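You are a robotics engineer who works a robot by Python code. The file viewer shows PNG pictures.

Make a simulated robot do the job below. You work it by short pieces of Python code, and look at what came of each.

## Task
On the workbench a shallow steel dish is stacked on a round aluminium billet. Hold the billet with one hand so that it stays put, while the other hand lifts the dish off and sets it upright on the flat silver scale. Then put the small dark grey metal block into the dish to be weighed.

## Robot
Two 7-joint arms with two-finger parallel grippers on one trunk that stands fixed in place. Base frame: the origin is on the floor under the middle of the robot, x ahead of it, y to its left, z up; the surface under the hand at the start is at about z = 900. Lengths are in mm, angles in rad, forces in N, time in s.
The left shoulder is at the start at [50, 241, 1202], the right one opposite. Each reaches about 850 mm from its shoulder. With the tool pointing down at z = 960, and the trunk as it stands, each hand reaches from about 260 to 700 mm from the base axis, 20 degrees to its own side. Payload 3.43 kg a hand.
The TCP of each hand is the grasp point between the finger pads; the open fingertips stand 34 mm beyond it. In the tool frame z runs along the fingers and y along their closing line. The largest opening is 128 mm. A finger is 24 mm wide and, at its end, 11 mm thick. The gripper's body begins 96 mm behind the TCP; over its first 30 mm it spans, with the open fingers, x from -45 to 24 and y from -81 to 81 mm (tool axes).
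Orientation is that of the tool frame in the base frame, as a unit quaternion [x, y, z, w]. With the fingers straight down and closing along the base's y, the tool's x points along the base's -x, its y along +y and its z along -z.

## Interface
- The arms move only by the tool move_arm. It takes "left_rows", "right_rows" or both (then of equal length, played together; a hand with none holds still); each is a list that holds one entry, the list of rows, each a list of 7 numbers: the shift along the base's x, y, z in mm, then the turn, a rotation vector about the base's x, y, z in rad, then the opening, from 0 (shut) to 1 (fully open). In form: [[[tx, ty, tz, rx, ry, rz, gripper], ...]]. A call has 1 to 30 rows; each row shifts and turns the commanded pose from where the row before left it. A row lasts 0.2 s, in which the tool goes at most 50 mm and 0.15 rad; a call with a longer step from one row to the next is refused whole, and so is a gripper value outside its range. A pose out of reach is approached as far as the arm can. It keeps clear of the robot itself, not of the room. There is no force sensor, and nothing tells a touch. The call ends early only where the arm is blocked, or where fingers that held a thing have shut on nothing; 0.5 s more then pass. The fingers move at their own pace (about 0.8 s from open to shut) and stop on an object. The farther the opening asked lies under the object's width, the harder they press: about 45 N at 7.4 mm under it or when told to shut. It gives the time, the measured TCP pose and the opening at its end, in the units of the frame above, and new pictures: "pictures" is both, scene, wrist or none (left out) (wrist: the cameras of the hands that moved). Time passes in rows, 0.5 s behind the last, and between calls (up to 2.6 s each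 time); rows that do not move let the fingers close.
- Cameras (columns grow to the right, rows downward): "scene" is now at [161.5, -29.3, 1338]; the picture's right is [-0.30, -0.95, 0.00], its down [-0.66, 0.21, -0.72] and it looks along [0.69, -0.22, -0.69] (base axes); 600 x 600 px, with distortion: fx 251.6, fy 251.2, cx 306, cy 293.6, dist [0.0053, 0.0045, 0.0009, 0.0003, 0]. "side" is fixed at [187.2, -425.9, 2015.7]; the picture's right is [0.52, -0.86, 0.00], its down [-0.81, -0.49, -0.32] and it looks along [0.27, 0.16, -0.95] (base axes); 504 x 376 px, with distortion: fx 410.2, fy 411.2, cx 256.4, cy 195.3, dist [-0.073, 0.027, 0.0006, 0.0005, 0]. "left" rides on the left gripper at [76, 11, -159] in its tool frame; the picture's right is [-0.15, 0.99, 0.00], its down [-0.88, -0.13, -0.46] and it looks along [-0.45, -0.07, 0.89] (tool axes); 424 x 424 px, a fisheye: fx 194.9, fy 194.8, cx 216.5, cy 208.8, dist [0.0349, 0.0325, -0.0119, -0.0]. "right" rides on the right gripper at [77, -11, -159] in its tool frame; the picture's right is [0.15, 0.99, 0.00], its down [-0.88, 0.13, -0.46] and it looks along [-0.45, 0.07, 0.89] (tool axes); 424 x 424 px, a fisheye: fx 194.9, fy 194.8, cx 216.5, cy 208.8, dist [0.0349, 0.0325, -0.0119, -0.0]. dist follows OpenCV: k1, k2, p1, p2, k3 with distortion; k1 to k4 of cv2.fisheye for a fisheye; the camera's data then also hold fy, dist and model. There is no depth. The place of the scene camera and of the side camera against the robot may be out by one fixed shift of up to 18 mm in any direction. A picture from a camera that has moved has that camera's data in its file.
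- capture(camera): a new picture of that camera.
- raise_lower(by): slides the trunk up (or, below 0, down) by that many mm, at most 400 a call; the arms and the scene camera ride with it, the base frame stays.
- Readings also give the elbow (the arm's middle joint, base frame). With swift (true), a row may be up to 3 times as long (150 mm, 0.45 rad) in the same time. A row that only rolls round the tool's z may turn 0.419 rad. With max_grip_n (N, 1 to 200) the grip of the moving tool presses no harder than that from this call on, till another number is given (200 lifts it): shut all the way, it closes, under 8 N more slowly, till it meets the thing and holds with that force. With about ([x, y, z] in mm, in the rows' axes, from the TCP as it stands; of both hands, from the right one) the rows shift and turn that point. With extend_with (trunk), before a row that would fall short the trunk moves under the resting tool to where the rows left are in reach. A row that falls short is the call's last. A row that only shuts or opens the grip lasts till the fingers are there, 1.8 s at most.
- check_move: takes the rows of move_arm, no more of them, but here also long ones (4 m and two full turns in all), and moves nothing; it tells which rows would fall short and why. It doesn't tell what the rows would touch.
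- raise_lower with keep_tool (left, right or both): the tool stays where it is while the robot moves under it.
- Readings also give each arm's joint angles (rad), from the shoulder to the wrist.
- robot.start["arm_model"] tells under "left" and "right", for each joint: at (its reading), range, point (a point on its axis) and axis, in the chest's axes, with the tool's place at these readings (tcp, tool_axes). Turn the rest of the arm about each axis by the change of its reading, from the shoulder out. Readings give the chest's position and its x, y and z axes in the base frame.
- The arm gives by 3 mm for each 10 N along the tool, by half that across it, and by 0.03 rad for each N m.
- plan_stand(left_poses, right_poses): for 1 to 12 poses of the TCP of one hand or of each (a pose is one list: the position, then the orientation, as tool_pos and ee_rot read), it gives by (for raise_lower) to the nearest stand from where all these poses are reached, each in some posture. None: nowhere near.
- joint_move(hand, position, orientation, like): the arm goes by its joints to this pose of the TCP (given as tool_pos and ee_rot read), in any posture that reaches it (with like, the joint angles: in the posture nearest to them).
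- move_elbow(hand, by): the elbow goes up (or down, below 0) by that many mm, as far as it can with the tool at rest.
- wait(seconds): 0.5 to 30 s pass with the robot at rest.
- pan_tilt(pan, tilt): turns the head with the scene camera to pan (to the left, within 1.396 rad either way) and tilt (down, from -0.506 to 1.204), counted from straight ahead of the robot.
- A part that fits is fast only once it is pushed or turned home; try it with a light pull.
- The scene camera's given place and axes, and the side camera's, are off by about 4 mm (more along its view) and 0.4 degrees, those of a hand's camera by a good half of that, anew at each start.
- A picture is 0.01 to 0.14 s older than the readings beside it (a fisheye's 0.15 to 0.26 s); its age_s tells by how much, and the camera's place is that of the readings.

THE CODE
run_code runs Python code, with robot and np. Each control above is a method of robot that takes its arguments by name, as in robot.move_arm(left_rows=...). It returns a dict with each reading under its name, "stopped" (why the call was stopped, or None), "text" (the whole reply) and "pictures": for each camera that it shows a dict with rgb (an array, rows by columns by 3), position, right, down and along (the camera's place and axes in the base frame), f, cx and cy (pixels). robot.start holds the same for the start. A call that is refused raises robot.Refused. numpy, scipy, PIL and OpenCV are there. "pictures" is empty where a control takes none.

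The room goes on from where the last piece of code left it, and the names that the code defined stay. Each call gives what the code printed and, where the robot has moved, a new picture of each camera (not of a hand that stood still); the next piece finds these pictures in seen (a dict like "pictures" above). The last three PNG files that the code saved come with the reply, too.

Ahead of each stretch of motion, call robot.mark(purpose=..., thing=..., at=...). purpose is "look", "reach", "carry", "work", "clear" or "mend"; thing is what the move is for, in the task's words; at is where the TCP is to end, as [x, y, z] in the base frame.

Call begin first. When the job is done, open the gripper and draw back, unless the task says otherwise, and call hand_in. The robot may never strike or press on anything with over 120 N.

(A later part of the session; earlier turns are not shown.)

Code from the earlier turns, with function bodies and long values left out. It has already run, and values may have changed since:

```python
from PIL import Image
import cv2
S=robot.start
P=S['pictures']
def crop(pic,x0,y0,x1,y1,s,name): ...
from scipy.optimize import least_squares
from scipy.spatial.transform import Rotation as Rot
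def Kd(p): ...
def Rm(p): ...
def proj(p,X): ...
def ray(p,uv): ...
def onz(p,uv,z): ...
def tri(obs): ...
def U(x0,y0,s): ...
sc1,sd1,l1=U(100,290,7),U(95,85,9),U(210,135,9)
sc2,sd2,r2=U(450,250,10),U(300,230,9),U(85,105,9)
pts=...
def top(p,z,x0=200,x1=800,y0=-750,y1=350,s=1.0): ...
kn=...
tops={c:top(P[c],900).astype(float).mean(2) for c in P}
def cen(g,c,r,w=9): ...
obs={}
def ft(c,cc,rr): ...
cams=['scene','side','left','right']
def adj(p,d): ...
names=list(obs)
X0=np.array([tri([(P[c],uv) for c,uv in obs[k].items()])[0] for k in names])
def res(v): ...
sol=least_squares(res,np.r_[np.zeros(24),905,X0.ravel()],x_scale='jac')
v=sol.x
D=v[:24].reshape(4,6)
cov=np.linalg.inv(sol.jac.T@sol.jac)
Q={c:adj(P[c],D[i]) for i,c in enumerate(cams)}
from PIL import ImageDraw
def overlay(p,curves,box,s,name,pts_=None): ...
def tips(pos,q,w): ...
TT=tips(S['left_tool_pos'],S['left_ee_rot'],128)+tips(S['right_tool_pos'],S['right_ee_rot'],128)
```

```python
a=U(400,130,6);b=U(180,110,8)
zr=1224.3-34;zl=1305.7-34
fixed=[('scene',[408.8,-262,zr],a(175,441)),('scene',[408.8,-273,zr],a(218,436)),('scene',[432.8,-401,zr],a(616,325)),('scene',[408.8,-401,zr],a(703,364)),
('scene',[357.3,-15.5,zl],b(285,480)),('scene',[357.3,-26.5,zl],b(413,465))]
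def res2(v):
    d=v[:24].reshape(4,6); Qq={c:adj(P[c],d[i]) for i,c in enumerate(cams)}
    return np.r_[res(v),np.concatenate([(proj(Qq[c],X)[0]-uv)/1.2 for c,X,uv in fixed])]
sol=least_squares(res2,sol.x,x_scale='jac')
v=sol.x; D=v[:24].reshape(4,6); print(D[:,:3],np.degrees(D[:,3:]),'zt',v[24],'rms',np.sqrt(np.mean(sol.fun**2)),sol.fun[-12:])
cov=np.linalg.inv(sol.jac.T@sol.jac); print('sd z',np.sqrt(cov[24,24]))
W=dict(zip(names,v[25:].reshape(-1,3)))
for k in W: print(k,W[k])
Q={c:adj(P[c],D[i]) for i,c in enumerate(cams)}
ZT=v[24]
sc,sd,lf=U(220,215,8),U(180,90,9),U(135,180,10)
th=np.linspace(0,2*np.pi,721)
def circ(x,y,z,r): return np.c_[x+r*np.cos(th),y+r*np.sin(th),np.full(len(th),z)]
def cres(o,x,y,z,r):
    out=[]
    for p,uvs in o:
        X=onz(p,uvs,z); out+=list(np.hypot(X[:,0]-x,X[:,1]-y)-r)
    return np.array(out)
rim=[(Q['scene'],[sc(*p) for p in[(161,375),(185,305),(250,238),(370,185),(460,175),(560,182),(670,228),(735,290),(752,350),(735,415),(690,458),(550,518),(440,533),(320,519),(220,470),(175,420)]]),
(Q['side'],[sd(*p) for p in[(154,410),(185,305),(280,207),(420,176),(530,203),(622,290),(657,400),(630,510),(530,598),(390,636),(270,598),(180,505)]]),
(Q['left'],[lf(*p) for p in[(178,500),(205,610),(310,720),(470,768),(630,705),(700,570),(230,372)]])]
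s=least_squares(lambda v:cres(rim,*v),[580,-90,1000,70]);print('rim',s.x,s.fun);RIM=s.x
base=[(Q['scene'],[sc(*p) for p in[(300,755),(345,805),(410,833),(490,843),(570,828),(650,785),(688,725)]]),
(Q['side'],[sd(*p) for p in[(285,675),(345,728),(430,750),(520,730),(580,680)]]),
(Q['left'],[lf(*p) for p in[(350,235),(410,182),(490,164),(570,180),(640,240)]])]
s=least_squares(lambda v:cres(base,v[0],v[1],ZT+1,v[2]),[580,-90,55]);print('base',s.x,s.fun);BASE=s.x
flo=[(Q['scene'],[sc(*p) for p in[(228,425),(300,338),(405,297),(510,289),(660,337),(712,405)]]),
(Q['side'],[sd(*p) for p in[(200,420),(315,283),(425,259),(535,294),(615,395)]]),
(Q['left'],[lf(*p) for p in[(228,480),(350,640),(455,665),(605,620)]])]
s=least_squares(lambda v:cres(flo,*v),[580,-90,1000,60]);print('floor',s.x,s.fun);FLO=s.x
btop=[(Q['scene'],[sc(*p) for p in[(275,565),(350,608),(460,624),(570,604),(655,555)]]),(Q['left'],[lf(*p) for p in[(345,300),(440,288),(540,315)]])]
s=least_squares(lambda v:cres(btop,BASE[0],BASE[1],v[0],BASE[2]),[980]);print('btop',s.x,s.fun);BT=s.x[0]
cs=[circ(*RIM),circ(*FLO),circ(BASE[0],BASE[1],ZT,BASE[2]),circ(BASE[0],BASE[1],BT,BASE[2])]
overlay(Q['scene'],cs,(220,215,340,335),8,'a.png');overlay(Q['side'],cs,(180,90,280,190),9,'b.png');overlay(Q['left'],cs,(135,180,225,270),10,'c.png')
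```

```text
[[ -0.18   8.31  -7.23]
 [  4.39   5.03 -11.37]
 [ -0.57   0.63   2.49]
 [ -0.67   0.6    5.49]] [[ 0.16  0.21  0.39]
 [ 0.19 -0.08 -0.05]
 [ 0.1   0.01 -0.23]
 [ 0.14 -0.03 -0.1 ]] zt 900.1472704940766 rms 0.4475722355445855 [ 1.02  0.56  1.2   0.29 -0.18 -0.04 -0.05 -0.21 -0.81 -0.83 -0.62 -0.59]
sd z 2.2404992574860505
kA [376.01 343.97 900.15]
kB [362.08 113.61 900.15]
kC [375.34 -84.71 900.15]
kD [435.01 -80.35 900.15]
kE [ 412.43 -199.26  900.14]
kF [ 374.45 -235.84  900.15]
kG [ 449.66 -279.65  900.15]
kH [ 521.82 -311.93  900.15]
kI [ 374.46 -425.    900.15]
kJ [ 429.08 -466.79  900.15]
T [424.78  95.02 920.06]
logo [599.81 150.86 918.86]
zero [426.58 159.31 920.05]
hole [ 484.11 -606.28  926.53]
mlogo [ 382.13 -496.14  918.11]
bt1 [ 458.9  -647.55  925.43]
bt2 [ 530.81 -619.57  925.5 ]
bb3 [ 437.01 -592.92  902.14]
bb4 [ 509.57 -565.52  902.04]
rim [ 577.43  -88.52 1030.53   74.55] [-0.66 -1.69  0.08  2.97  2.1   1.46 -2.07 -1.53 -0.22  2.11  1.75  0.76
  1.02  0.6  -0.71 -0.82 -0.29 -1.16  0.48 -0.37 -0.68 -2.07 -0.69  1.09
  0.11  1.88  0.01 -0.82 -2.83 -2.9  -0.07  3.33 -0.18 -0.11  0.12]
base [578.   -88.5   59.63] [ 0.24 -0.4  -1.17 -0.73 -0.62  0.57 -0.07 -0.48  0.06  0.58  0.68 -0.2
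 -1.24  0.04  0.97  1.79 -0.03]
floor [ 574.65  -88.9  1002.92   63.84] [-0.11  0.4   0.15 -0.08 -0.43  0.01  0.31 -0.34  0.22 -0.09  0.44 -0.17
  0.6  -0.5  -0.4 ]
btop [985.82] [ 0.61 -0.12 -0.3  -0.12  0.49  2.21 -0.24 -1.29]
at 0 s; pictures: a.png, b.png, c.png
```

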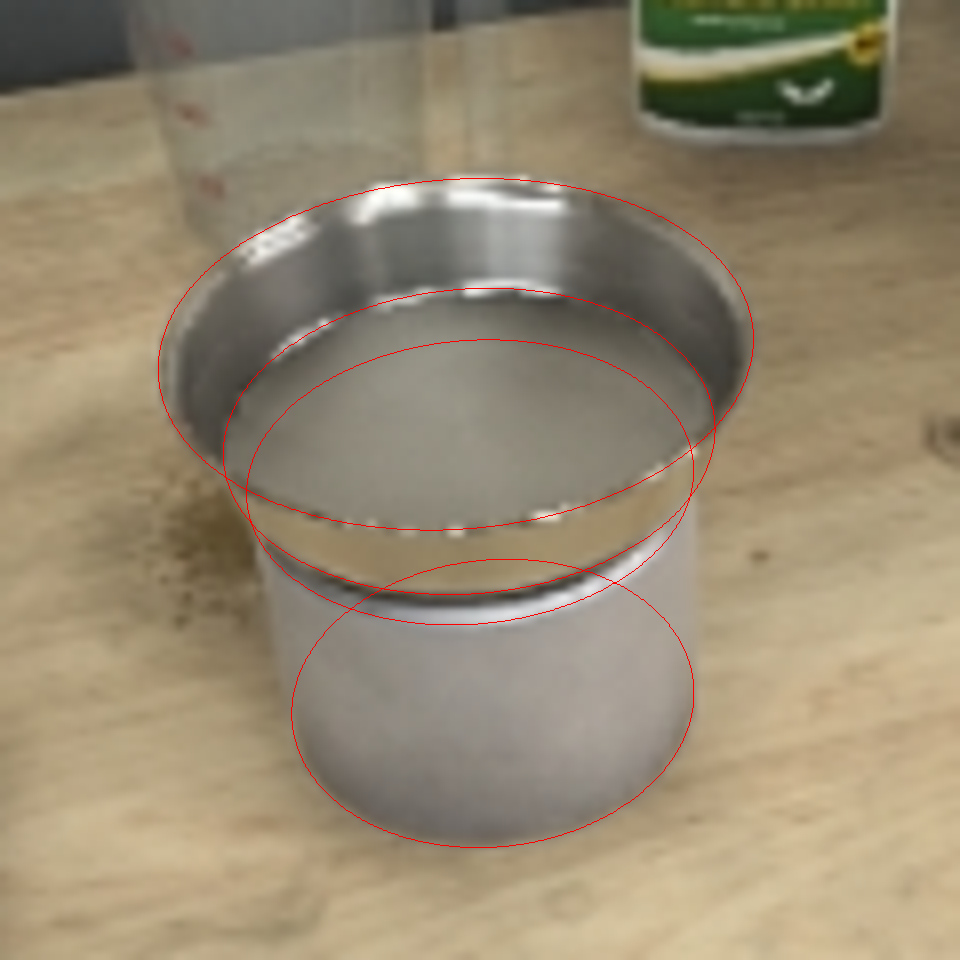

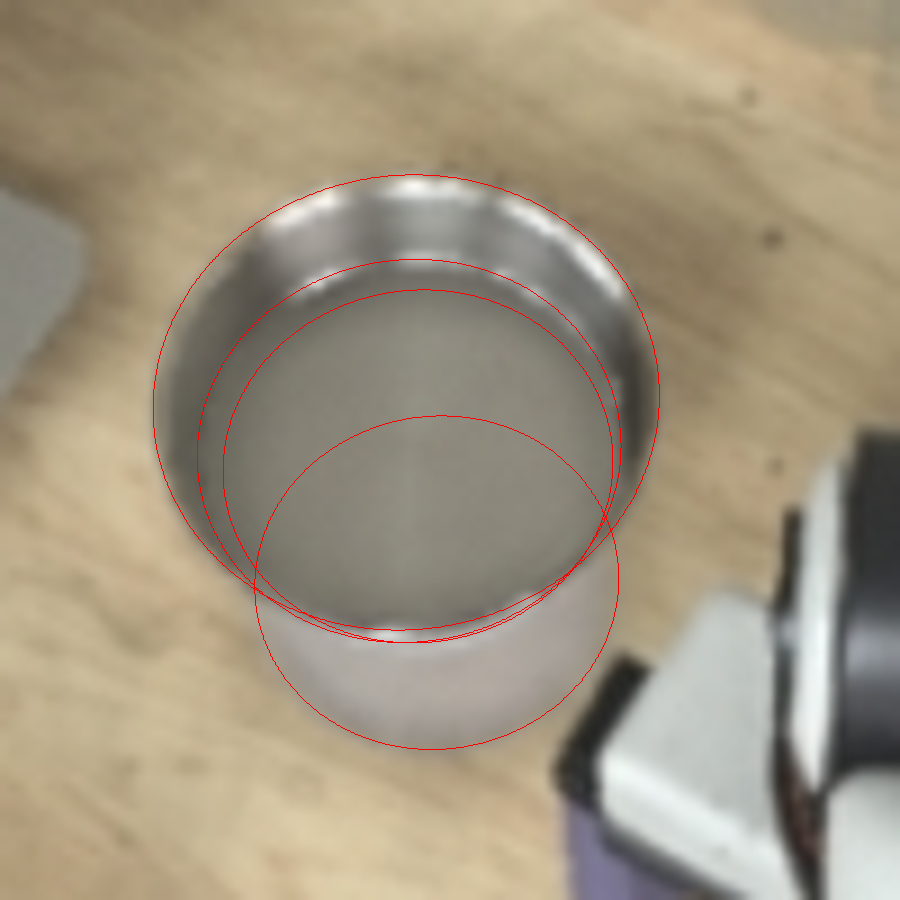

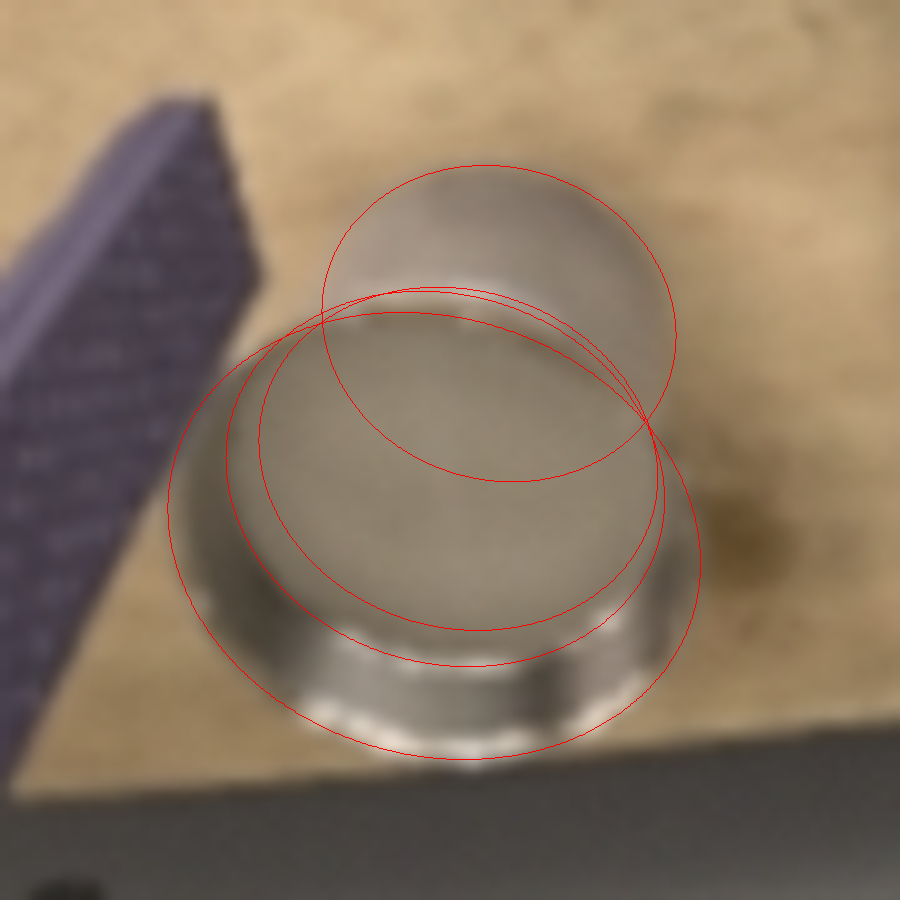

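```python
from scipy.interpolate import CubicSpline, PchipInterpolator
from scipy.spatial.transform import Slerp
last=S
def pose(h): return np.array(last[h+'_tool_pos'],float),Rot.from_quat(last[h+'_ee_rot'])
def side_R(yaw,pit):
    y,p=np.radians([yaw,pit]); z=np.array([np.cos(p)*np.cos(y),np.cos(p)*np.sin(y),-np.sin(p)]); x=np.array([np.sin(p)*np.cos(y),np.sin(p)*np.sin(y),np.cos(p)])
    return Rot.from_matrix(np.c_[x,np.cross(z,x),z])
DOWN=Rot.from_quat([0,1,0,0])
def ease(n,a=0.25):
    t=(np.arange(n)+0.5)/n; w=np.minimum(1,np.minimum(t,1-t)/a); w=np.sin(w*np.pi/2); return np.r_[0,np.cumsum(w)/w.sum()]
def bez(C,u):
    C=[np.array(c,float)[None] for c in C]; u=np.array(u)[:,None]
    while len(C)>1: C=[(1-u)*C[i]+u*C[i+1] for i in range(len(C)-1)]
    return C[0]
def path(C,R0,R1,g0,g1,n,rw=(0,1),gw=(0,1),a=0.25):
    s=ease(n,a); uu=np.linspace(0,1,400); B=bez(C,uu); L=np.r_[0,np.cumsum(np.linalg.norm(np.diff(B,axis=0),axis=1))]
    X=bez(C,np.interp(s*L[-1],L,uu)) if L[-1]>1e-6 else np.repeat(B[:1],n+1,0)
    f=lambda w:np.clip((s-w[0])/(w[1]-w[0]),0,1)
    R=Slerp([0,1],Rot.concatenate([R0,R1]))(f(rw)); G=g0+(g1-g0)*f(gw)
    return X,R,G
def rows(X,R,G):
    out=[[*map(float,X[i+1]-X[i]),*map(float,(R[i+1]*R[i].inv()).as_rotvec()),float(np.clip(G[i+1],0,1))] for i in range(len(X)-1)]
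    A=np.array(out); print('rows',len(A),'max step',np.linalg.norm(A[:,:3],axis=1).max().round(1),np.linalg.norm(A[:,3:6],axis=1).max().round(3))
    return out
AM=S['arm_model']
def fk(h,q):
    m=AM[h]; R=np.eye(3); t=np.zeros(3); J=[]
    for i in range(7):
        p=np.array(m['point'][i]); ax=np.array(m['axis'][i]); ax=ax/np.linalg.norm(ax); J.append(R@p+t)
        Ri=Rot.from_rotvec(ax*(q[i]-m['at'][i])).as_matrix(); t=R@(p-Ri@p)+t; R=R@Ri
    c=np.array(last['chest position'])
    return R@np.array(m['tcp'])+t+c, Rot.from_matrix(R@np.array(m['tool_axes']).T), np.array(J)+c
def sim(h,X,R,q=None,every=3):
    q=np.array(last[h+'_joint angles'] if q is None else q,float); rg=np.array(AM[h]['range'])
    for i in range(len(X)):
        q0=np.clip(q,rg[:,0]+1e-3,rg[:,1]-1e-3)
        def f(qq):
            p,r,_=fk(h,qq); return np.r_[p-X[i],300*(r*R[i].inv()).as_rotvec(),8*(qq-q0)]
        s=least_squares(f,q0,bounds=(rg[:,0],rg[:,1])); q=s.x
        if i%every==0 or i==len(X)-1: print(i,X[i].round(),q,'err',np.linalg.norm(s.fun[:6]).round(1),'elbow',fk(h,q)[2][3].round())
    return q
BC=np.array([578,-88.5,0.])
for yaw in(55,70):
    RB=side_R(yaw,25); d=np.array([np.cos(np.radians(yaw)),np.sin(np.radians(yaw)),0])
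    grasp=BC-14*d+[0,0,950]; pre=grasp-95*d+[0,0,15]
    p0,R0=pose('right')
    pr=path([p0,pre-70*d+[0,0,60],pre],R0,RB,1,1,20,rw=(0,0.95))
    rr=rows(*pr); q=sim('right',*pr[:2],every=5)
    print(robot.check_move(right_rows=[rr+rows(*path([pre,grasp],RB,RB,1,1,5))])['text'])
```

```text
rows 20 max step 19.5 0.15
0 [ 421. -337. 1224.] [-0.42  2.32  0.75  1.56  2.25 -1.74  0.48] err 0.0 elbow [ 153. -459. 1399.]
5 [ 436. -309. 1171.] [-0.54  2.27  0.69  1.54  2.43 -1.58  0.79] err 0.0 elbow [ 171. -470. 1374.]
10 [ 462. -263. 1088.] [-0.71  2.11  0.6   1.64  2.65 -1.17  1.2 ] err 0.1 elbow [ 172. -501. 1321.]
15 [ 492. -214. 1010.] [-1.03  1.95  0.67  1.85  2.86 -0.55  1.45] err 0.1 elbow [ 167. -524. 1255.]
20 [ 515. -178.  965.] [-1.15  1.99  0.71  2.    2.86 -0.13  1.73] err 35.1 elbow [ 183. -518. 1246.]
rows 5 max step 23.0 0.0
right hand would fall short: row 17, 18, 19, 21, 22, 23, 24 (row 17: joint 1, 5 at its end (1 is at the shoulder); short by 18.0 mm and 0.14 rad; another posture of the arm reaches the last pose; with extend_with the robot looks for a place from which the rows are in reach)
rows 20 max step 19.7 0.137
0 [ 421. -337. 1224.] [-0.42  2.32  0.75  1.56  2.25 -1.74  0.48] err 0.0 elbow [ 153. -459. 1399.]
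5 [ 446. -315. 1171.] [-0.6   2.32  0.71  1.45  2.43 -1.63  0.71] err 0.0 elbow [ 186. -460. 1377.]
10 [ 485. -276. 1089.] [-0.86  2.25  0.67  1.38  2.73 -1.36  1.02] err 0.0 elbow [ 215. -475. 1324.]
15 [ 521. -230. 1011.] [-1.15  2.07  0.82  1.56  2.86 -0.9   1.38] err 18.9 elbow [ 204. -505. 1257.]
20 [ 541. -191.  965.] [-1.15  2.05  0.77  1.78  2.86 -0.5   1.64] err 61.4 elbow [ 199. -509. 1254.]
rows 5 max step 23.0 0.0
right hand would fall short: row 15, 16, 17, 18, 19, 21, 22, 23, 24 (row 15: joint 1, 5 at its end (1 is at the shoulder); short by 20.0 mm and 0.14 rad; another posture of the arm reaches the last pose; with extend_with the robot looks for a place from which the rows are in reach)
at 0 s; pictures: scene, side
```

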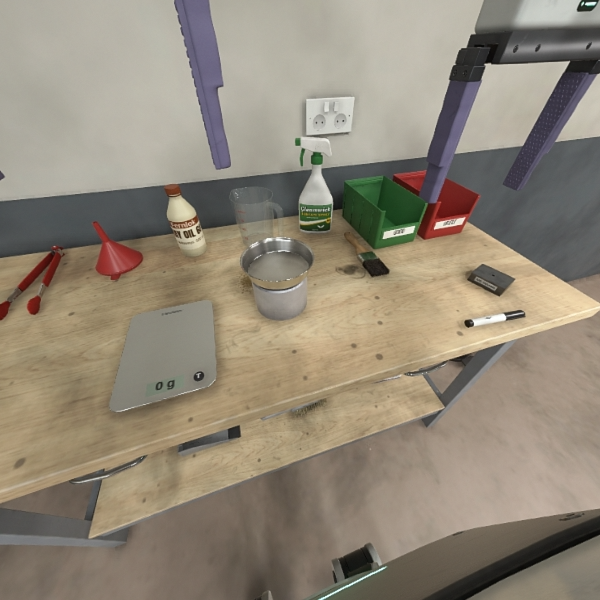

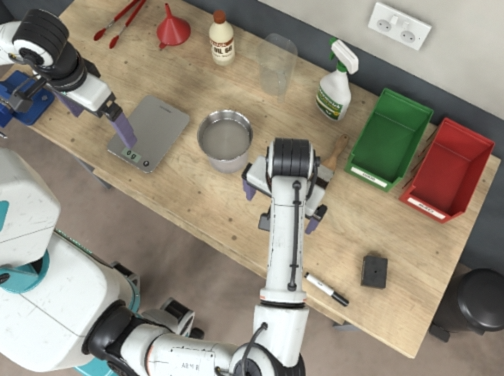

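```python
rng=np.random.default_rng(0)
def iks(h,X,R,n=40,qref=None):
    rg=np.array(AM[h]['range']); out=[]
    for _ in range(n):
        q0=rng.uniform(rg[:,0]+.1,rg[:,1]-.1)
        def f(qq):
            p,r,_=fk(h,qq); return np.r_[p-X,300*(r*R.inv()).as_rotvec(),0.5*(qq-q0)]
        s=least_squares(f,q0,bounds=(rg[:,0],rg[:,1]),max_nfev=50)
        if np.linalg.norm(s.fun[:6])<1: out.append(s.x)
    qref=np.array(last[h+'_joint angles']) if qref is None else qref
    out.sort(key=lambda q:np.linalg.norm(q-qref))
    for q in out: print(q,'margin',np.minimum(q-rg[:,0],rg[:,1]-q).min().round(2),'elbow',fk(h,q)[2][3].round(),'d',np.linalg.norm(q-qref).round(2))
    return out
yaw=60;RB=side_R(yaw,25); d=np.array([np.cos(np.radians(yaw)),np.sin(np.radians(yaw)),0])
grasp=BC-14*d+[0,0,950]; pre=grasp-95*d+[0,0,15]
o=iks('right',pre,RB)
```

```text
[ 0.3   0.74 -0.21  1.79  1.59 -1.03  2.31] margin 0.69 elbow [ 137. -446.  987.] d 2.88
[ 0.32  0.15  0.28  1.79  1.14 -1.62  2.18] margin 0.39 elbow [ 164. -293.  919.] d 3.11
[ 0.41 -0.07  0.48  1.79  0.93 -1.83  2.06] margin 0.18 elbow [ 189. -228.  926.] d 3.28
[ 0.99  1.18 -1.3   1.79  2.31 -0.47  1.99] margin 0.55 elbow [ 166. -520. 1133.] d 3.38
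[ 1.09  1.19 -1.43  1.79  2.4  -0.44  1.92] margin 0.46 elbow [ 170. -521. 1144.] d 3.49
[-1.15  2.18  0.52  1.79  0.73  0.43 -2.4 ] margin 0.0 elbow [ 226. -490. 1262.] d 4.0
[-1.12  2.21  0.46  1.79 -2.33 -0.46  0.68] margin 0.03 elbow [ 231. -485. 1271.] d 4.82
[ 0.78  1.15 -1.03  1.79 -1.    0.54 -1.04] margin 0.72 elbow [ 158. -516. 1109.] d 4.91
[ 0.82  1.15 -1.08  1.79 -0.97  0.53 -1.06] margin 0.72 elbow [ 160. -517. 1113.] d 4.92
[-1.15  2.18  0.52  1.79 -2.42 -0.43  0.74] margin 0.0 elbow [ 226. -490. 1262.] d 4.92
[ 0.99  1.18 -1.29  1.79 -0.84  0.47 -1.15] margin 0.72 elbow [ 166. -520. 1133.] d 4.96
[ 0.5   1.03 -0.64  1.79 -1.25  0.7  -0.9 ] margin 0.72 elbow [ 146. -500. 1062.] d 4.96
[ 1.26  1.19 -1.64  1.79 -0.57  0.4  -1.35] margin 0.72 elbow [ 177. -522. 1162.] d 5.07
[ 0.35  0.87 -0.36  1.79 -1.44  0.89 -0.84] margin 0.72 elbow [ 139. -472. 1016.] d 5.12
[ 1.56  1.16 -2.    1.79 -0.2   0.35 -1.65] margin 0.56 elbow [ 190. -518. 1193.] d 5.27
[ 0.28  0.68 -0.15  1.79 -1.6   1.09 -0.83] margin 0.72 elbow [ 137. -433.  975.] d 5.35
[ 0.28  0.66 -0.14  1.79 -1.61  1.1  -0.83] margin 0.72 elbow [ 137. -429.  972.] d 5.37
[ 1.76  1.11 -2.28  1.79  0.17  0.35 -1.95] margin 0.29 elbow [ 202. -511. 1219.] d 5.48
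[ 1.84  1.07 -2.39  1.79  0.35  0.37 -2.11] margin 0.17 elbow [ 209. -506. 1233.] d 5.6
[ 0.3   0.22  0.23  1.79 -1.95  1.55 -0.93] margin 0.45 elbow [ 158. -313.  921.] d 5.98
[ 1.96 -0.17  2.57  1.8   1.97  1.59 -2.69] margin 0.0 elbow [ 342. -201. 1303.] d 6.03
[ 1.96 -0.17  2.57  1.8   1.97  1.59 -2.69] margin 0.0 elbow [ 342. -201. 1303.] d 6.03
[ 1.96 -0.17  2.57  1.8   1.97  1.59 -2.69] margin 0.0 elbow [ 342. -201. 1303.] d 6.03
[ 1.86 -0.29  2.42  1.8   2.1   1.73 -2.62] margin 0.11 elbow [ 343. -166. 1275.] d 6.04
[ 1.96  1.   -2.57  1.79 -2.51 -0.41  0.81] margin 0.0 elbow [ 221. -495. 1254.] d 6.56
[ 1.87  1.05 -2.44  1.79 -2.72 -0.37  0.98] margin 0.13 elbow [ 211. -504. 1238.] d 6.63
[ 0.54 -0.27  0.7   1.79 -2.46  2.01 -1.27] margin 0.0 elbow [ 219. -171.  952.] d 6.85
at 0 s; pictures: none, as the robot has not moved
```

```python
def ik(h,X,R,q0,w=0.5):
    rg=np.array(AM[h]['range']); q0=np.array(q0,float)
    def f(qq):
        p,r,_=fk(h,qq); return np.r_[p-X,300*(r*R.inv()).as_rotvec(),w*(qq-q0)]
    s=least_squares(f,q0,bounds=(rg[:,0],rg[:,1])); return s.x,np.linalg.norm(s.fun[:6])
qs=np.array(S['right_joint angles'])
pre=grasp-125*d+[0,0,50]; print(pre)
for q0 in([0.35,0.87,-0.36,1.79,1.7,-0.89,2.3],[0.5,1.03,-0.64,1.79,1.9,-0.7,2.24],[0.78,1.15,-1.03,1.79,2.14,-0.54,2.1]):
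    q,e=ik('right',pre,RB,q0); print('goal',q,e)
    for t in np.linspace(0,1,9):
        p,r,J=fk('right',qs+(q-qs)*t); print('  ',p.round(),r.as_matrix()[:,2],'elbow',J[3].round())
def down_R(xyaw): return Rot.from_euler('z',np.radians(xyaw-180))*DOWN
q,e=ik('right',pre,RB,[0.5,1.03,-0.64,1.79,1.9,-0.7,2.24])
for xy in(21,201):
    print('xyaw',xy)
    q2=sim('right',*path([pre,[450,-400,1080],[484,-606,1020]],RB,down_R(xy),1,1,16)[:2],q=q,every=4)
    q2=sim('right',*path([[484,-606,1020],[484,-606,938]],down_R(xy),down_R(xy),1,1,4)[:2],q=q2,every=4)
    q2=sim('right',*path([[484,-606,938],[484,-606,1150],[450,-200,1100],[520,150,1150],[520,150,965]],down_R(xy),down_R(xy+70),1,1,16)[:2],q=q2,every=4)
```

```text
[ 508.5  -208.88 1000.  ]
goal [ 0.31  0.96 -0.27  1.86  1.79 -0.93  2.32] 0.00026682228163887043
   [ 421. -337. 1225.] [-0. -0. -1.] elbow [ 154. -458. 1399.]
   [ 426. -385. 1201.] [ 0.09  0.1  -0.99] elbow [ 124. -494. 1368.]
   [ 429. -419. 1166.] [ 0.18  0.19 -0.96] elbow [  98. -521. 1328.]
   [ 435. -436. 1125.] [ 0.26  0.29 -0.92] elbow [  80. -540. 1281.]
   [ 445. -431. 1081.] [ 0.33  0.39 -0.86] elbow [  71. -550. 1229.]
   [ 459. -404. 1041.] [ 0.39  0.49 -0.78] elbow [  71. -550. 1176.]
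   [ 477. -357. 1011.] [ 0.43  0.59 -0.68] elbow [  81. -540. 1124.]
   [ 495. -290.  996.] [ 0.46  0.69 -0.56] elbow [  99. -520. 1077.]
   [ 509. -209. 1000.] [ 0.45  0.78 -0.42] elbow [ 124. -492. 1037.]
goal [ 0.48  1.15 -0.56  1.86  1.99 -0.73  2.24] 0.0003109653645550066
   [ 421. -337. 1225.] [-0. -0. -1.] elbow [ 154. -458. 1399.]
   [ 427. -382. 1202.] [ 0.1   0.1  -0.99] elbow [ 122. -490. 1374.]
   [ 432. -415. 1169.] [ 0.19  0.2  -0.96] elbow [  96. -516. 1341.]
   [ 439. -430. 1130.] [ 0.28  0.3  -0.91] elbow [  78. -535. 1301.]
   [ 450. -426. 1089.] [ 0.35  0.4  -0.84] elbow [  69. -546. 1256.]
   [ 465. -400. 1050.] [ 0.41  0.5  -0.76] elbow [  69. -551. 1209.]
   [ 483. -353. 1020.] [ 0.45  0.6  -0.66] elbow [  80. -548. 1164.]
   [ 499. -288. 1002.] [ 0.47  0.7  -0.55] elbow [ 100. -537. 1123.]
   [ 509. -209. 1000.] [ 0.45  0.78 -0.42] elbow [ 128. -519. 1089.]
goal [ 0.79  1.26 -0.98  1.86  2.22 -0.59  2.1 ] 0.00024388163679756424
   [ 421. -337. 1225.] [-0. -0. -1.] elbow [ 154. -458. 1399.]
   [ 426. -384. 1204.] [ 0.1   0.11 -0.99] elbow [ 117. -488. 1380.]
   [ 429. -417. 1174.] [ 0.21  0.22 -0.95] elbow [  87. -512. 1350.]
   [ 436. -433. 1137.] [ 0.3   0.33 -0.89] elbow [  67. -531. 1313.]
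   [ 448. -428. 1096.] [ 0.38  0.44 -0.81] elbow [  58. -544. 1271.]
   [ 465. -400. 1058.] [ 0.44  0.54 -0.72] elbow [  61. -550. 1229.]
   [ 484. -351. 1028.] [ 0.47  0.63 -0.62] elbow [  76. -550. 1190.]
   [ 500. -285. 1008.] [ 0.48  0.71 -0.52] elbow [ 102. -544. 1157.]
   [ 509. -209. 1000.] [ 0.45  0.78 -0.42] elbow [ 136. -531. 1133.]
xyaw 21
0 [ 508. -209. 1000.] [ 0.48  1.15 -0.56  1.86  1.99 -0.73  2.24] err 0.0 elbow [ 128. -519. 1089.]
4 [ 490. -282. 1025.] [ 0.55  1.37 -0.55  1.9   1.98 -0.88  2.49] err 0.1 elbow [ 102. -543. 1151.]
8 [ 473. -404. 1045.] [ 0.74  1.42 -0.52  1.71  1.83 -1.34  2.69] err 0.1 elbow [ 100. -546. 1174.]
12 [ 474. -529. 1038.] [ 1.06  1.23 -0.64  1.31  1.45 -1.79  2.65] err 0.2 elbow [ 157. -530. 1162.]
16 [ 484. -606. 1020.] [ 1.31  1.05 -0.81  0.88  1.11 -1.88  2.47] err 0.1 elbow [ 214. -503. 1173.]
0 [ 484. -606. 1020.] [ 1.31  1.05 -0.81  0.88  1.11 -1.88  2.47] err 0.0 elbow [ 214. -503. 1173.]
4 [ 484. -606.  938.] [ 1.11  1.06 -0.8   0.89  1.17 -1.7   2.49] err 0.0 elbow [ 203. -505. 1143.]
0 [ 484. -606.  938.] [ 1.11  1.06 -0.8   0.89  1.17 -1.7   2.49] err 0.0 elbow [ 203. -505. 1143.]
4 [ 479. -502. 1064.] [ 1.33  1.09 -0.86  1.29  1.31 -2.01  2.63] err 0.2 elbow [ 204. -509. 1178.]
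8 [ 482. -233. 1106.] [ 1.93  0.77 -1.64  1.59  1.84 -1.74  3.  ] err 2.4 elbow [ 273. -441. 1285.]
12 [ 503.   38. 1080.] [ 1.92 -0.02 -1.76  1.08  1.97 -1.57  2.86] err 0.2 elbow [ 342. -216. 1307.]
16 [520. 150. 965.] [ 1.57 -0.4  -1.59  0.58  1.58 -1.54  2.54] err 12.4 elbow [ 328. -101. 1203.]
xyaw 201
0 [ 508. -209. 1000.] [ 0.48  1.15 -0.56  1.86  1.99 -0.73  2.24] err 0.0 elbow [ 128. -519. 1089.]
4 [ 490. -282. 1025.] [ 0.64  1.13 -0.49  1.57  2.12 -1.31  1.7 ] err 0.2 elbow [ 148. -518. 1102.]
8 [ 473. -404. 1045.] [ 1.11  1.01 -0.63  1.08  1.82 -2.    0.9 ] err 0.2 elbow [ 213. -497. 1139.]
12 [ 474. -529. 1038.] [ 1.53  1.04 -1.21  0.83  1.56 -1.97 -0.11] err 0.1 elbow [ 224. -498. 1203.]
16 [ 484. -606. 1020.] [ 1.53  1.11 -1.27  0.87  1.38 -1.76 -0.63] err 0.0 elbow [ 204. -511. 1203.]
0 [ 484. -606. 1020.] [ 1.53  1.11 -1.27  0.87  1.38 -1.76 -0.63] err 0.0 elbow [ 204. -511. 1203.]
4 [ 484. -606.  938.] [ 1.35  1.13 -1.29  0.89  1.45 -1.57 -0.62] err 0.0 elbow [ 198. -512. 1175.]
0 [ 484. -606.  938.] [ 1.35  1.13 -1.29  0.89  1.45 -1.57 -0.62] err 0.0 elbow [ 198. -512. 1175.]
4 [ 479. -502. 1064.] [ 1.56  1.15 -1.23  1.29  1.47 -1.89 -0.49] err 0.1 elbow [ 193. -516. 1208.]
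8 [ 482. -233. 1106.] [ 1.63  0.73 -1.21  1.6   1.63 -1.97 -0.09] err 0.0 elbow [ 292. -435. 1225.]
12 [ 503.   38. 1080.] [ 1.67 -0.02 -1.32  1.08  1.54 -1.83 -0.24] err 0.2 elbow [ 358. -214. 1239.]
16 [520. 150. 965.] [ 1.57 -0.4  -1.57  0.58  1.56 -1.54 -0.6 ] err 12.5 elbow [ 328. -101. 1202.]
at 0 s; pictures: none, as the robot has not moved
```

```python
robot.mark(purpose='reach',thing='round aluminium billet',at=[float(a) for a in grasp])
last=robot.joint_move(hand='right',position=[float(a) for a in pre],orientation=[float(a) for a in RB.as_quat()],like=[0.6,1.2,-0.72,1.86,2.08,-0.67,2.19])
print(last['text'])
```

```text
t: 3.1
left_tool_pos: [369.1, 48.5, 1305.8]
left_ee_rot: [0.001, 1.0, 0.0, 0.0]
left_gripper_width: 128.2
left_joint angles: [2.293, 0.257, -1.433, 1.337, -0.909, 1.995, -1.864]
left_elbow: [276.8, 301.2, 1406.7]
right_tool_pos: [508.3, -208.2, 1000.6]
right_ee_rot: [0.731, 0.42, 0.466, -0.269]
right_gripper_width: 127.9
right_joint angles: [0.572, 1.194, -0.698, 1.857, 2.075, -0.679, 2.194]
right_elbow: [130.6, -525.3, 1106.0]
trunk travel left (down, up): [-373.0, 28.0]
chest position: [0.4, 0.5, 1203.9]
chest axes: [[1.0, 0.0, 0.0001], [0.0, 1.0, 0.0], [-0.0001, 0.0, 1.0]]
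head pan, tilt: [-0.309, 0.766]
at 3 s; pictures: scene, right, side
```

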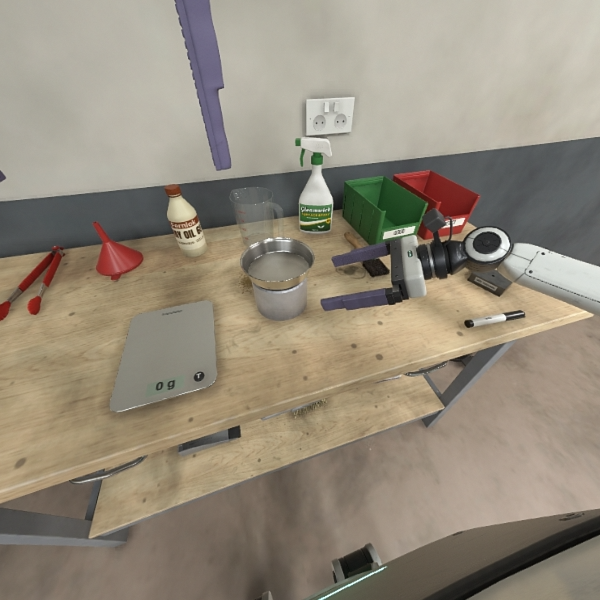

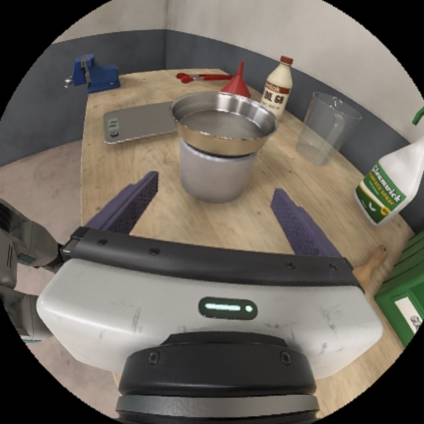

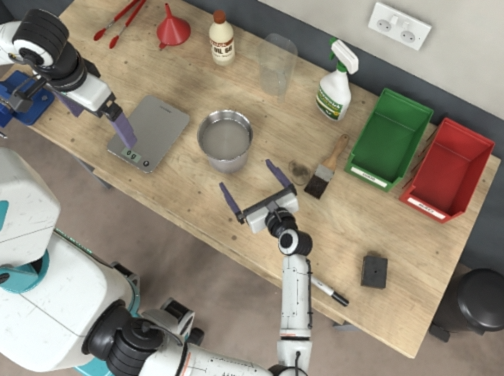

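```python
P1=dict(seen); pr=P1['right']; print({k:v for k,v in pr.items() if k!='rgb'})
p,R=pose('right'); print('cam in tool',R.inv().apply(pr['position']-p))
TT=tips(p,R.as_quat(),128)
overlay(pr,cs+TT,(145,80,295,220),7,'a.png')
crop(pr,160,80,290,210,8,'b.png')
overlay(adj(P1['scene'],D[0]),cs+TT,(230,220,400,340),6,'c.png')
```

```text
{'position': array([ 443.9, -297.9, 1137.2]), 'right': array([ 0.89, -0.44,  0.13]), 'down': array([-0.28, -0.74, -0.61]), 'along': array([ 0.37,  0.5 , -0.78]), 'f': 194.9, 'cx': 216.5, 'cy': 208.8, 'fy': 194.8, 'dist': array([ 0.03,  0.03, -0.01, -0.  ]), 'model': 'fisheye', 'age_s': 0.246}
cam in tool [  77.59  -10.84 -157.21]
at 3 s; pictures: a.png, b.png, c.png
```

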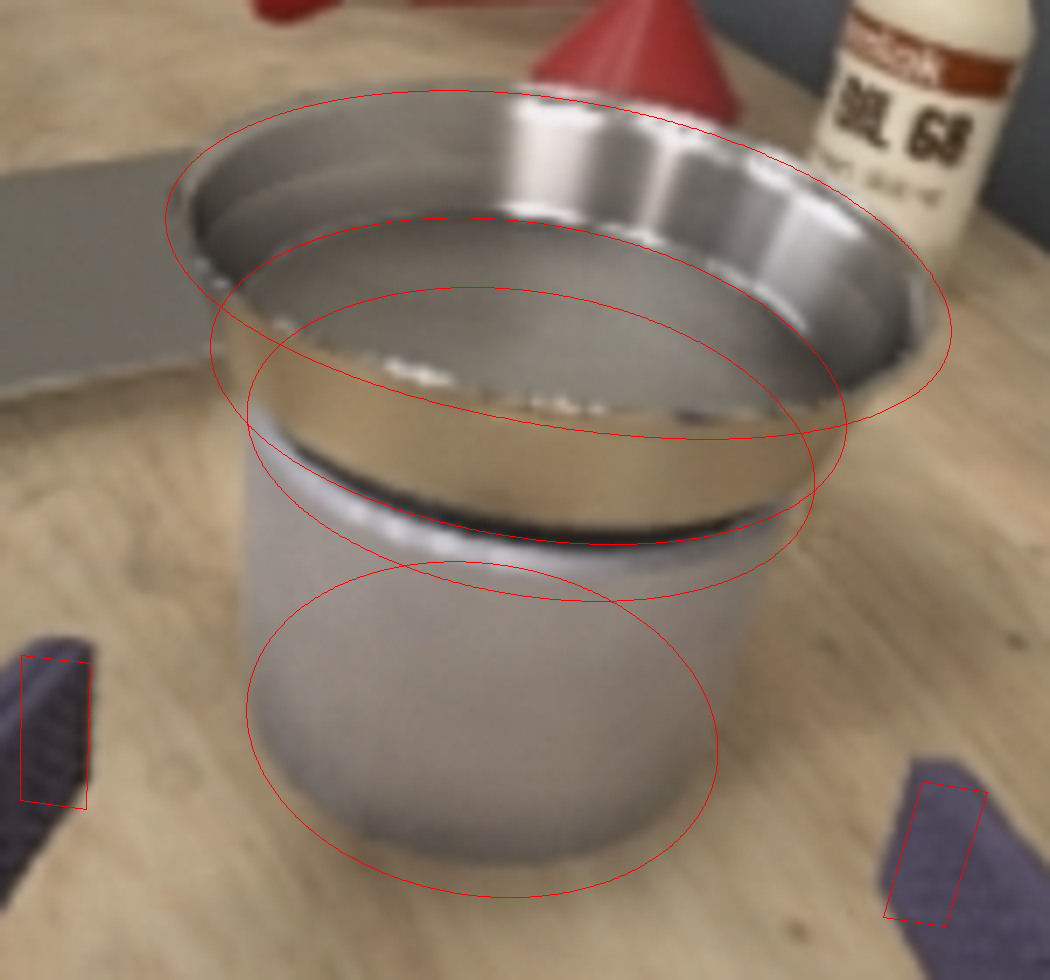

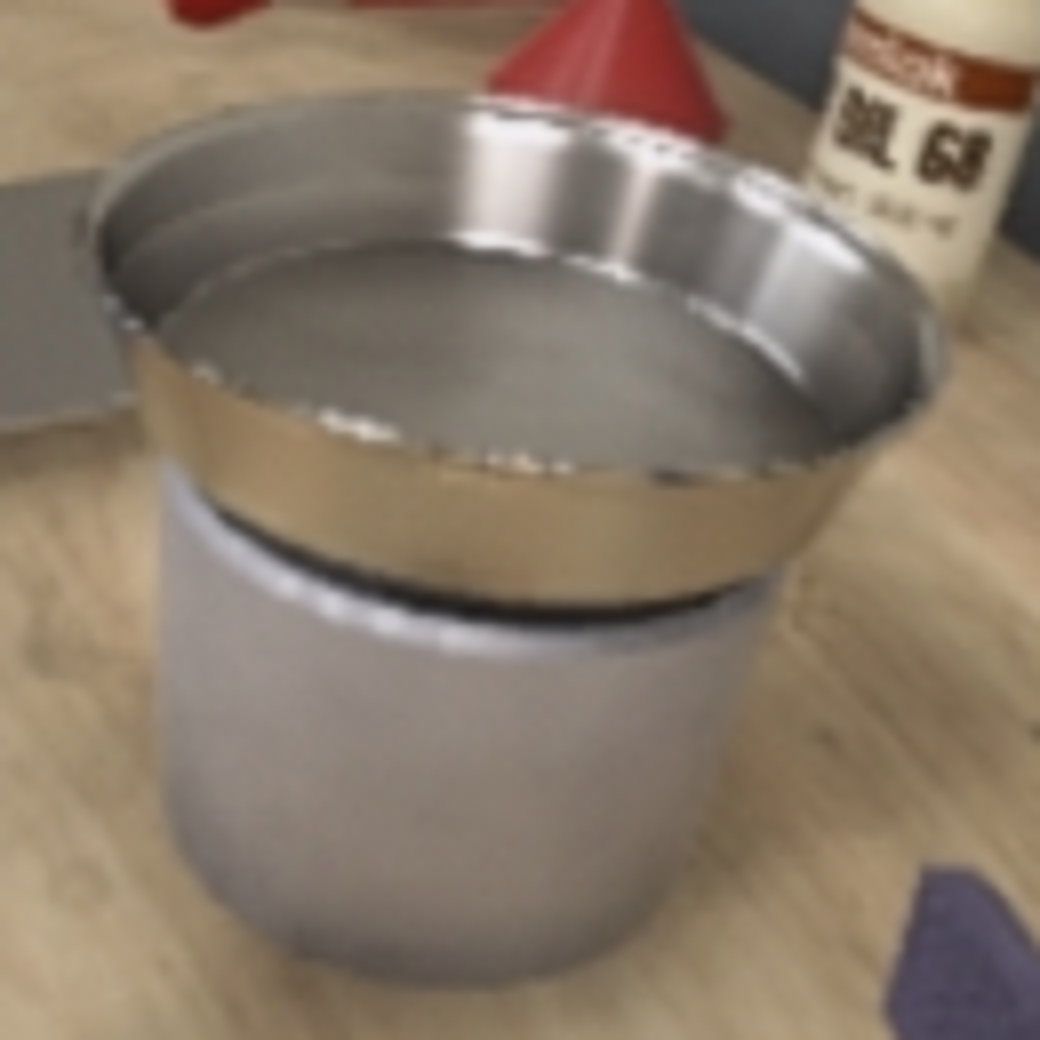

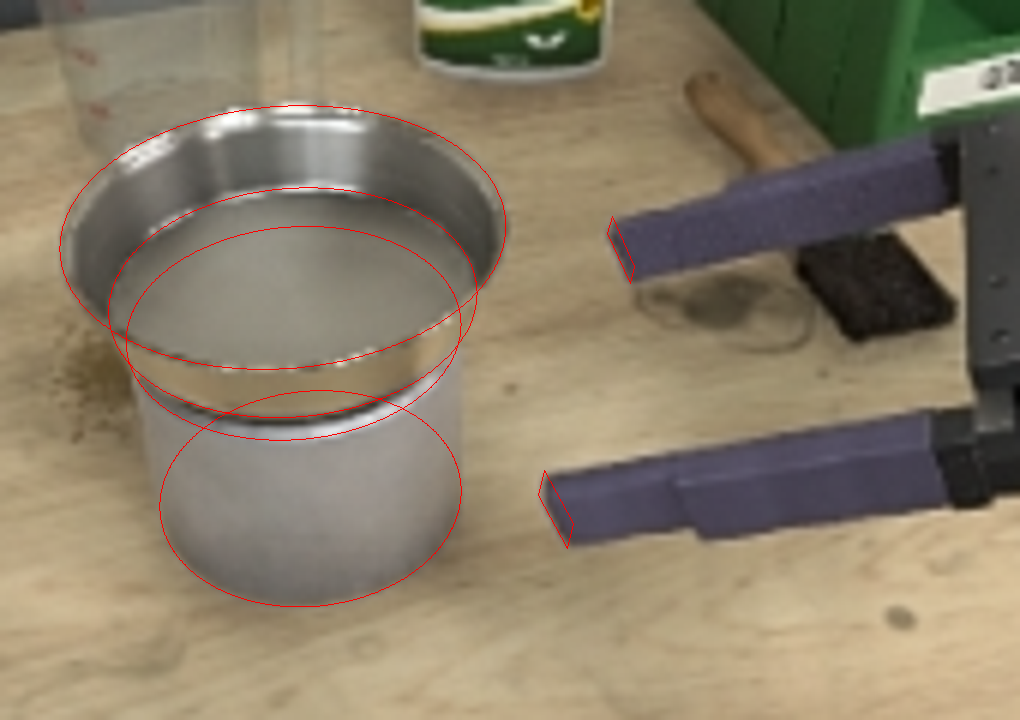

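```python
T0r=tips(S['right_tool_pos'],S['right_ee_rot'],128);T0l=tips(S['left_tool_pos'],S['left_ee_rot'],128)
overlay(P['right'],T0r,(130,160,300,230),8,'a.png')
overlay(P['left'],T0l,(130,160,300,230),8,'b.png')
crop(pr,95,90,185,160,11,'c.png')
for h,SS,pp in(('right',S,P['right']),('right',last,pr),('left',S,P['left'])):
    R=Rot.from_quat(SS[h+'_ee_rot']); print(h,R.inv().apply(pp['position']-np.array(SS[h+'_tool_pos'])),(R.inv().apply(Rm(pp))).round(4).tolist())
```

```text
right [  76.2  -10.3 -158.1] [[0.1451, 0.9894, -0.0005], [-0.8806, 0.1289, -0.4561], [-0.4512, 0.0667, 0.89]]
right [  77.59  -10.84 -157.21] [[0.1475, 0.9891, 0.0024], [-0.8809, 0.1325, -0.4543], [-0.4497, 0.0649, 0.8908]]
left [  74.8   12.7 -157.8] [[-0.146, 0.9893, -0.0004], [-0.8805, -0.1301, -0.4559], [-0.451, -0.0662, 0.8901]]
at 3 s; pictures: a.png, b.png, c.png
```

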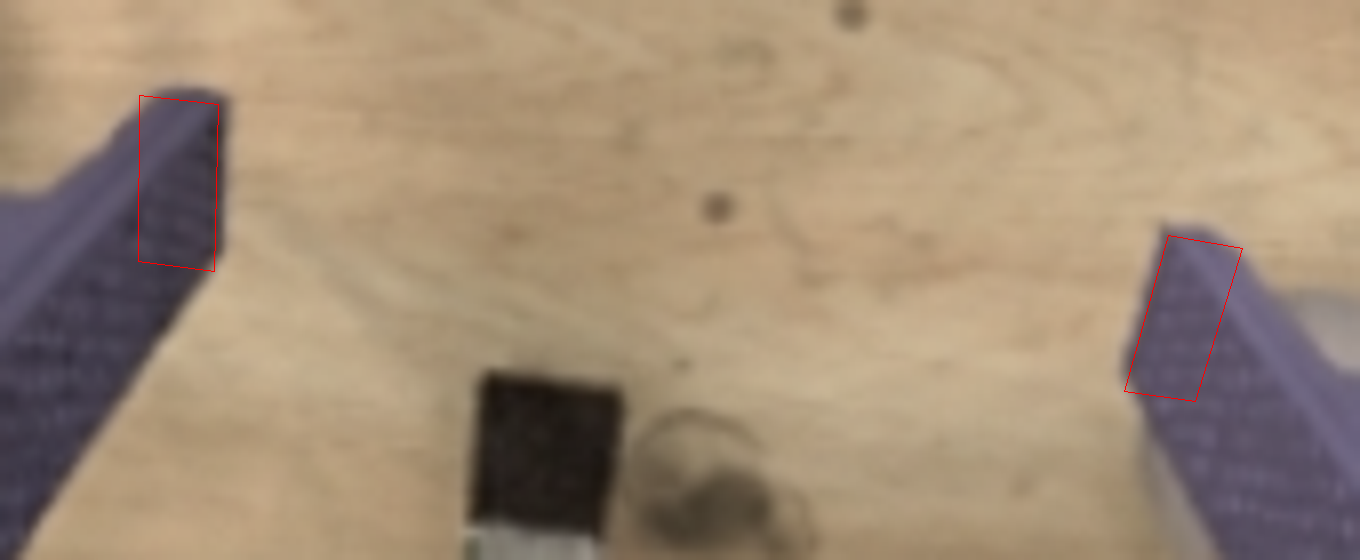

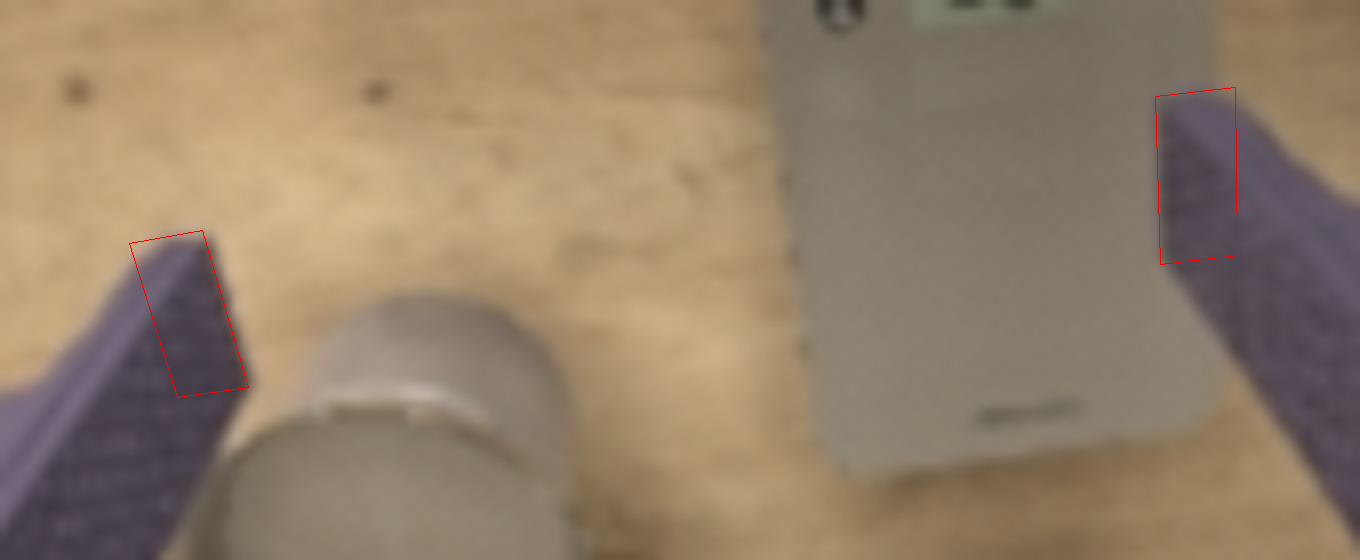

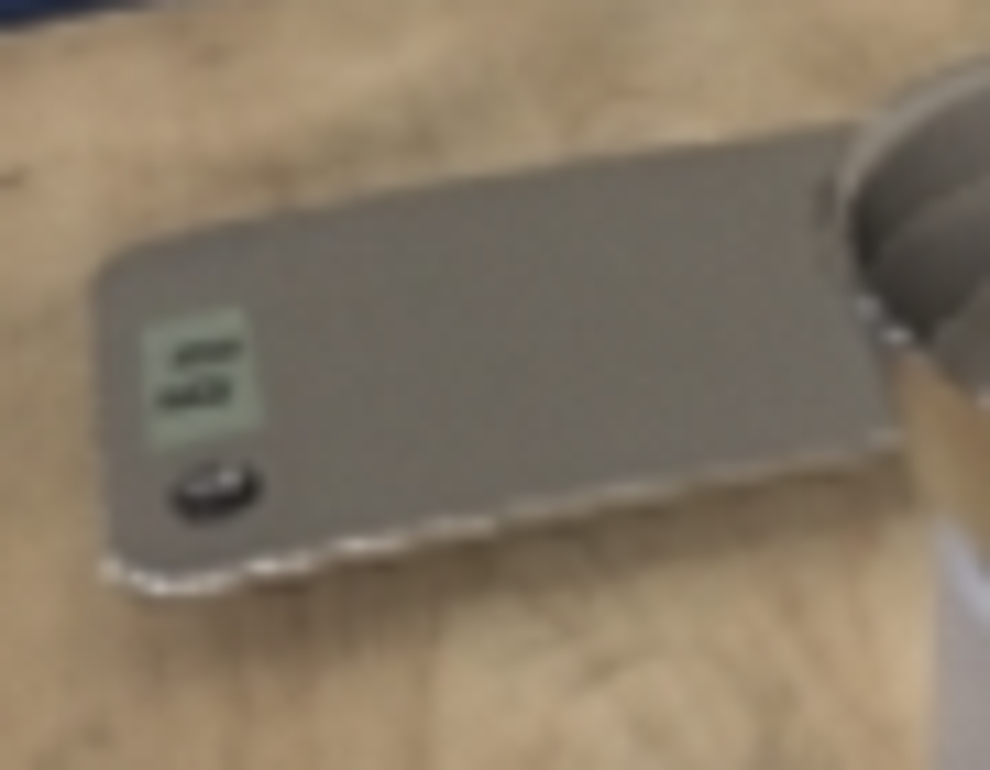

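```python
PP=dict(P); PP['r1']=pr; cams2=['scene','side','left','right','r1']
f8=U(130,160,8); rb=U(160,80,8); rc=U(95,90,11); s6=U(230,220,6)
obs['T']['r1']=np.array(rc(215,492)); obs['zero']['r1']=np.array(rc(206,353))
tipR=[([12,-64,34],f8(229,94)),([-12,-64,34],f8(223,258)),([12,64,34],f8(1164,222)),([-12,64,34],f8(1119,376))]
tipL=[([12,-64,34],f8(209,234)),([-12,-64,34],f8(251,388)),([12,64,34],f8(1158,103)),([-12,64,34],f8(1162,268))]
fx=list(fixed)
def addtips(c,SS,h,tl):
    for X,uv in tl: fx.append((c,Rot.from_quat(SS[h+'_ee_rot']).apply(X)+SS[h+'_tool_pos'],uv))
addtips('right',S,'right',tipR);addtips('r1',last,'right',tipR);addtips('left',S,'left',tipL)
def byname(o): return [(c,uv) for (p_,uv) in o for c in Q if Q[c] is p_]
rimo=byname(rim)+[('r1',[rb(*p) for p in[(83,240),(120,165),(250,108),(420,90),(600,112),(790,175),(900,262),(948,350),(915,420),(830,468),(690,483),(530,468),(360,432),(205,378),(120,322)]])]
baseo=byname(base)+[('r1',[rb(*p) for p in[(175,850),(230,920),(330,970),(440,988),(560,970),(650,915),(690,850)]])]
floo=byname(flo)+[('r1',[rb(*p) for p in[(165,320),(240,272),(345,246),(500,242),(610,272),(730,322),(790,370)]])]
btopo=byname(btop)+[('r1',[rb(*p) for p in[(185,530),(250,585),(340,625),(460,652),(580,660),(700,640),(765,600)]])]
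sil=[('r1',[rb(*p) for p in[(162,520),(160,650),(160,780),(765,630),(735,715),(705,800)]]),('scene',[sc(*p) for p in[(262,590),(280,690),(698,540),(696,660)]])]
nX=len(names)
def res3(v):
    d=v[:30].reshape(5,6); zt=v[30]; g=v[31:43]; X=v[43:].reshape(-1,3); C={c:adj(PP[c],d[i]) for i,c in enumerate(cams2)}
    r=[]
    for k,x in zip(names,X):
        for c,uv in obs[k].items(): r+=list((proj(C[c],x)[0]-uv)/(0.25 if k[0]=='k' else 0.45))
        if k[0]=='k': r.append((x[2]-zt)/0.1)
    for i,c in enumerate(cams2): r+=list(d[i,:3]/(10 if i<2 else 2.5))+list(d[i,3:]/(0.006 if i<2 else 0.005))
    for c,Xx,uv in fx: r+=list((proj(C[c],Xx)[0]-uv)/0.9)
    F=lambda o:[(C[c],uv) for c,uv in o]
    r+=list(cres(F(baseo),g[0],g[1],zt+2,g[2])/1.5)+list(cres(F(btopo),g[0],g[1],g[3],g[2])/1.5)
    r+=list(cres(F(rimo),*g[4:8])/1.5)+list(cres(F(floo),*g[8:12])/1.5)+list((g[4:6]-g[8:10])/0.1)
    for c,uv in sil:
        w=ray(C[c],uv)[:,:2]; w/=np.linalg.norm(w,axis=1)[:,None]; e=g[:2]-C[c]['position'][:2]
        r+=list((np.abs(w[:,0]*e[1]-w[:,1]*e[0])-g[2])/0.7)
    return np.array(r)
v0=np.r_[D.ravel(),np.zeros(6),ZT,BASE,BT,RIM,FLO,np.array([W[k] for k in names]).ravel()]
s3=least_squares(res3,v0,x_scale='jac'); v=s3.x; D2=v[:30].reshape(5,6); g=v[31:43]
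print(D2[:,:3],np.degrees(D2[:,3:]),'zt',v[30],'\nbillet',g[:4],'rim',g[4:8],'floor',g[8:],'rms',np.sqrt(np.mean(s3.fun**2)),s3.fun[-10:])
W=dict(zip(names,v[43:].reshape(-1,3)));print({k:W[k] for k in W if k[0]!='k'})
C={c:adj(PP[c],D2[i]) for i,c in enumerate(cams2)}; ZT=v[30]
cs=[circ(*g[4:8]),circ(*g[8:12]),circ(g[0],g[1],ZT+2,g[2]),circ(g[0],g[1],g[3],g[2])]
overlay(C['r1'],cs+TT,(145,80,295,220),7,'a.png');overlay(C['scene'],cs,(220,215,340,335),8,'b.png')
```

```text
[[ 0.64  8.43 -6.67]
 [ 5.6   6.45 -9.43]
 [-1.42 -0.16  2.19]
 [-0.09 -0.28  5.9 ]
 [-1.61 -4.76  2.19]] [[ 0.09  0.36  0.38]
 [ 0.08  0.01 -0.06]
 [ 0.11 -0.04 -0.22]
 [ 0.14  0.07 -0.09]
 [-0.42  0.45 -0.07]] zt 900.1157598580996 
billet [576.32 -88.54  59.36 986.26] rim [ 576.91  -89.03 1030.62   74.32] floor [ 576.89  -89.05 1001.1    63.47] rms 0.6168243723637549 [-1.12 -0.52 -0.07 -0.45 -0.82 -1.13  0.85  1.77  1.85  1.18]
{'T': array([424.76,  94.76, 919.14]), 'logo': array([599.63, 150.48, 918.17]), 'zero': array([426.96, 159.42, 918.13]), 'hole': array([ 484.09, -607.3 ,  926.33]), 'mlogo': array([ 381.96, -496.99,  918.21]), 'bt1': array([ 458.86, -648.62,  925.4 ]), 'bt2': array([ 530.88, -620.63,  925.24]), 'bb3': array([ 436.89, -593.92,  902.12]), 'bb4': array([ 509.55, -566.52,  901.78])}
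at 3 s; pictures: a.png, b.png
```

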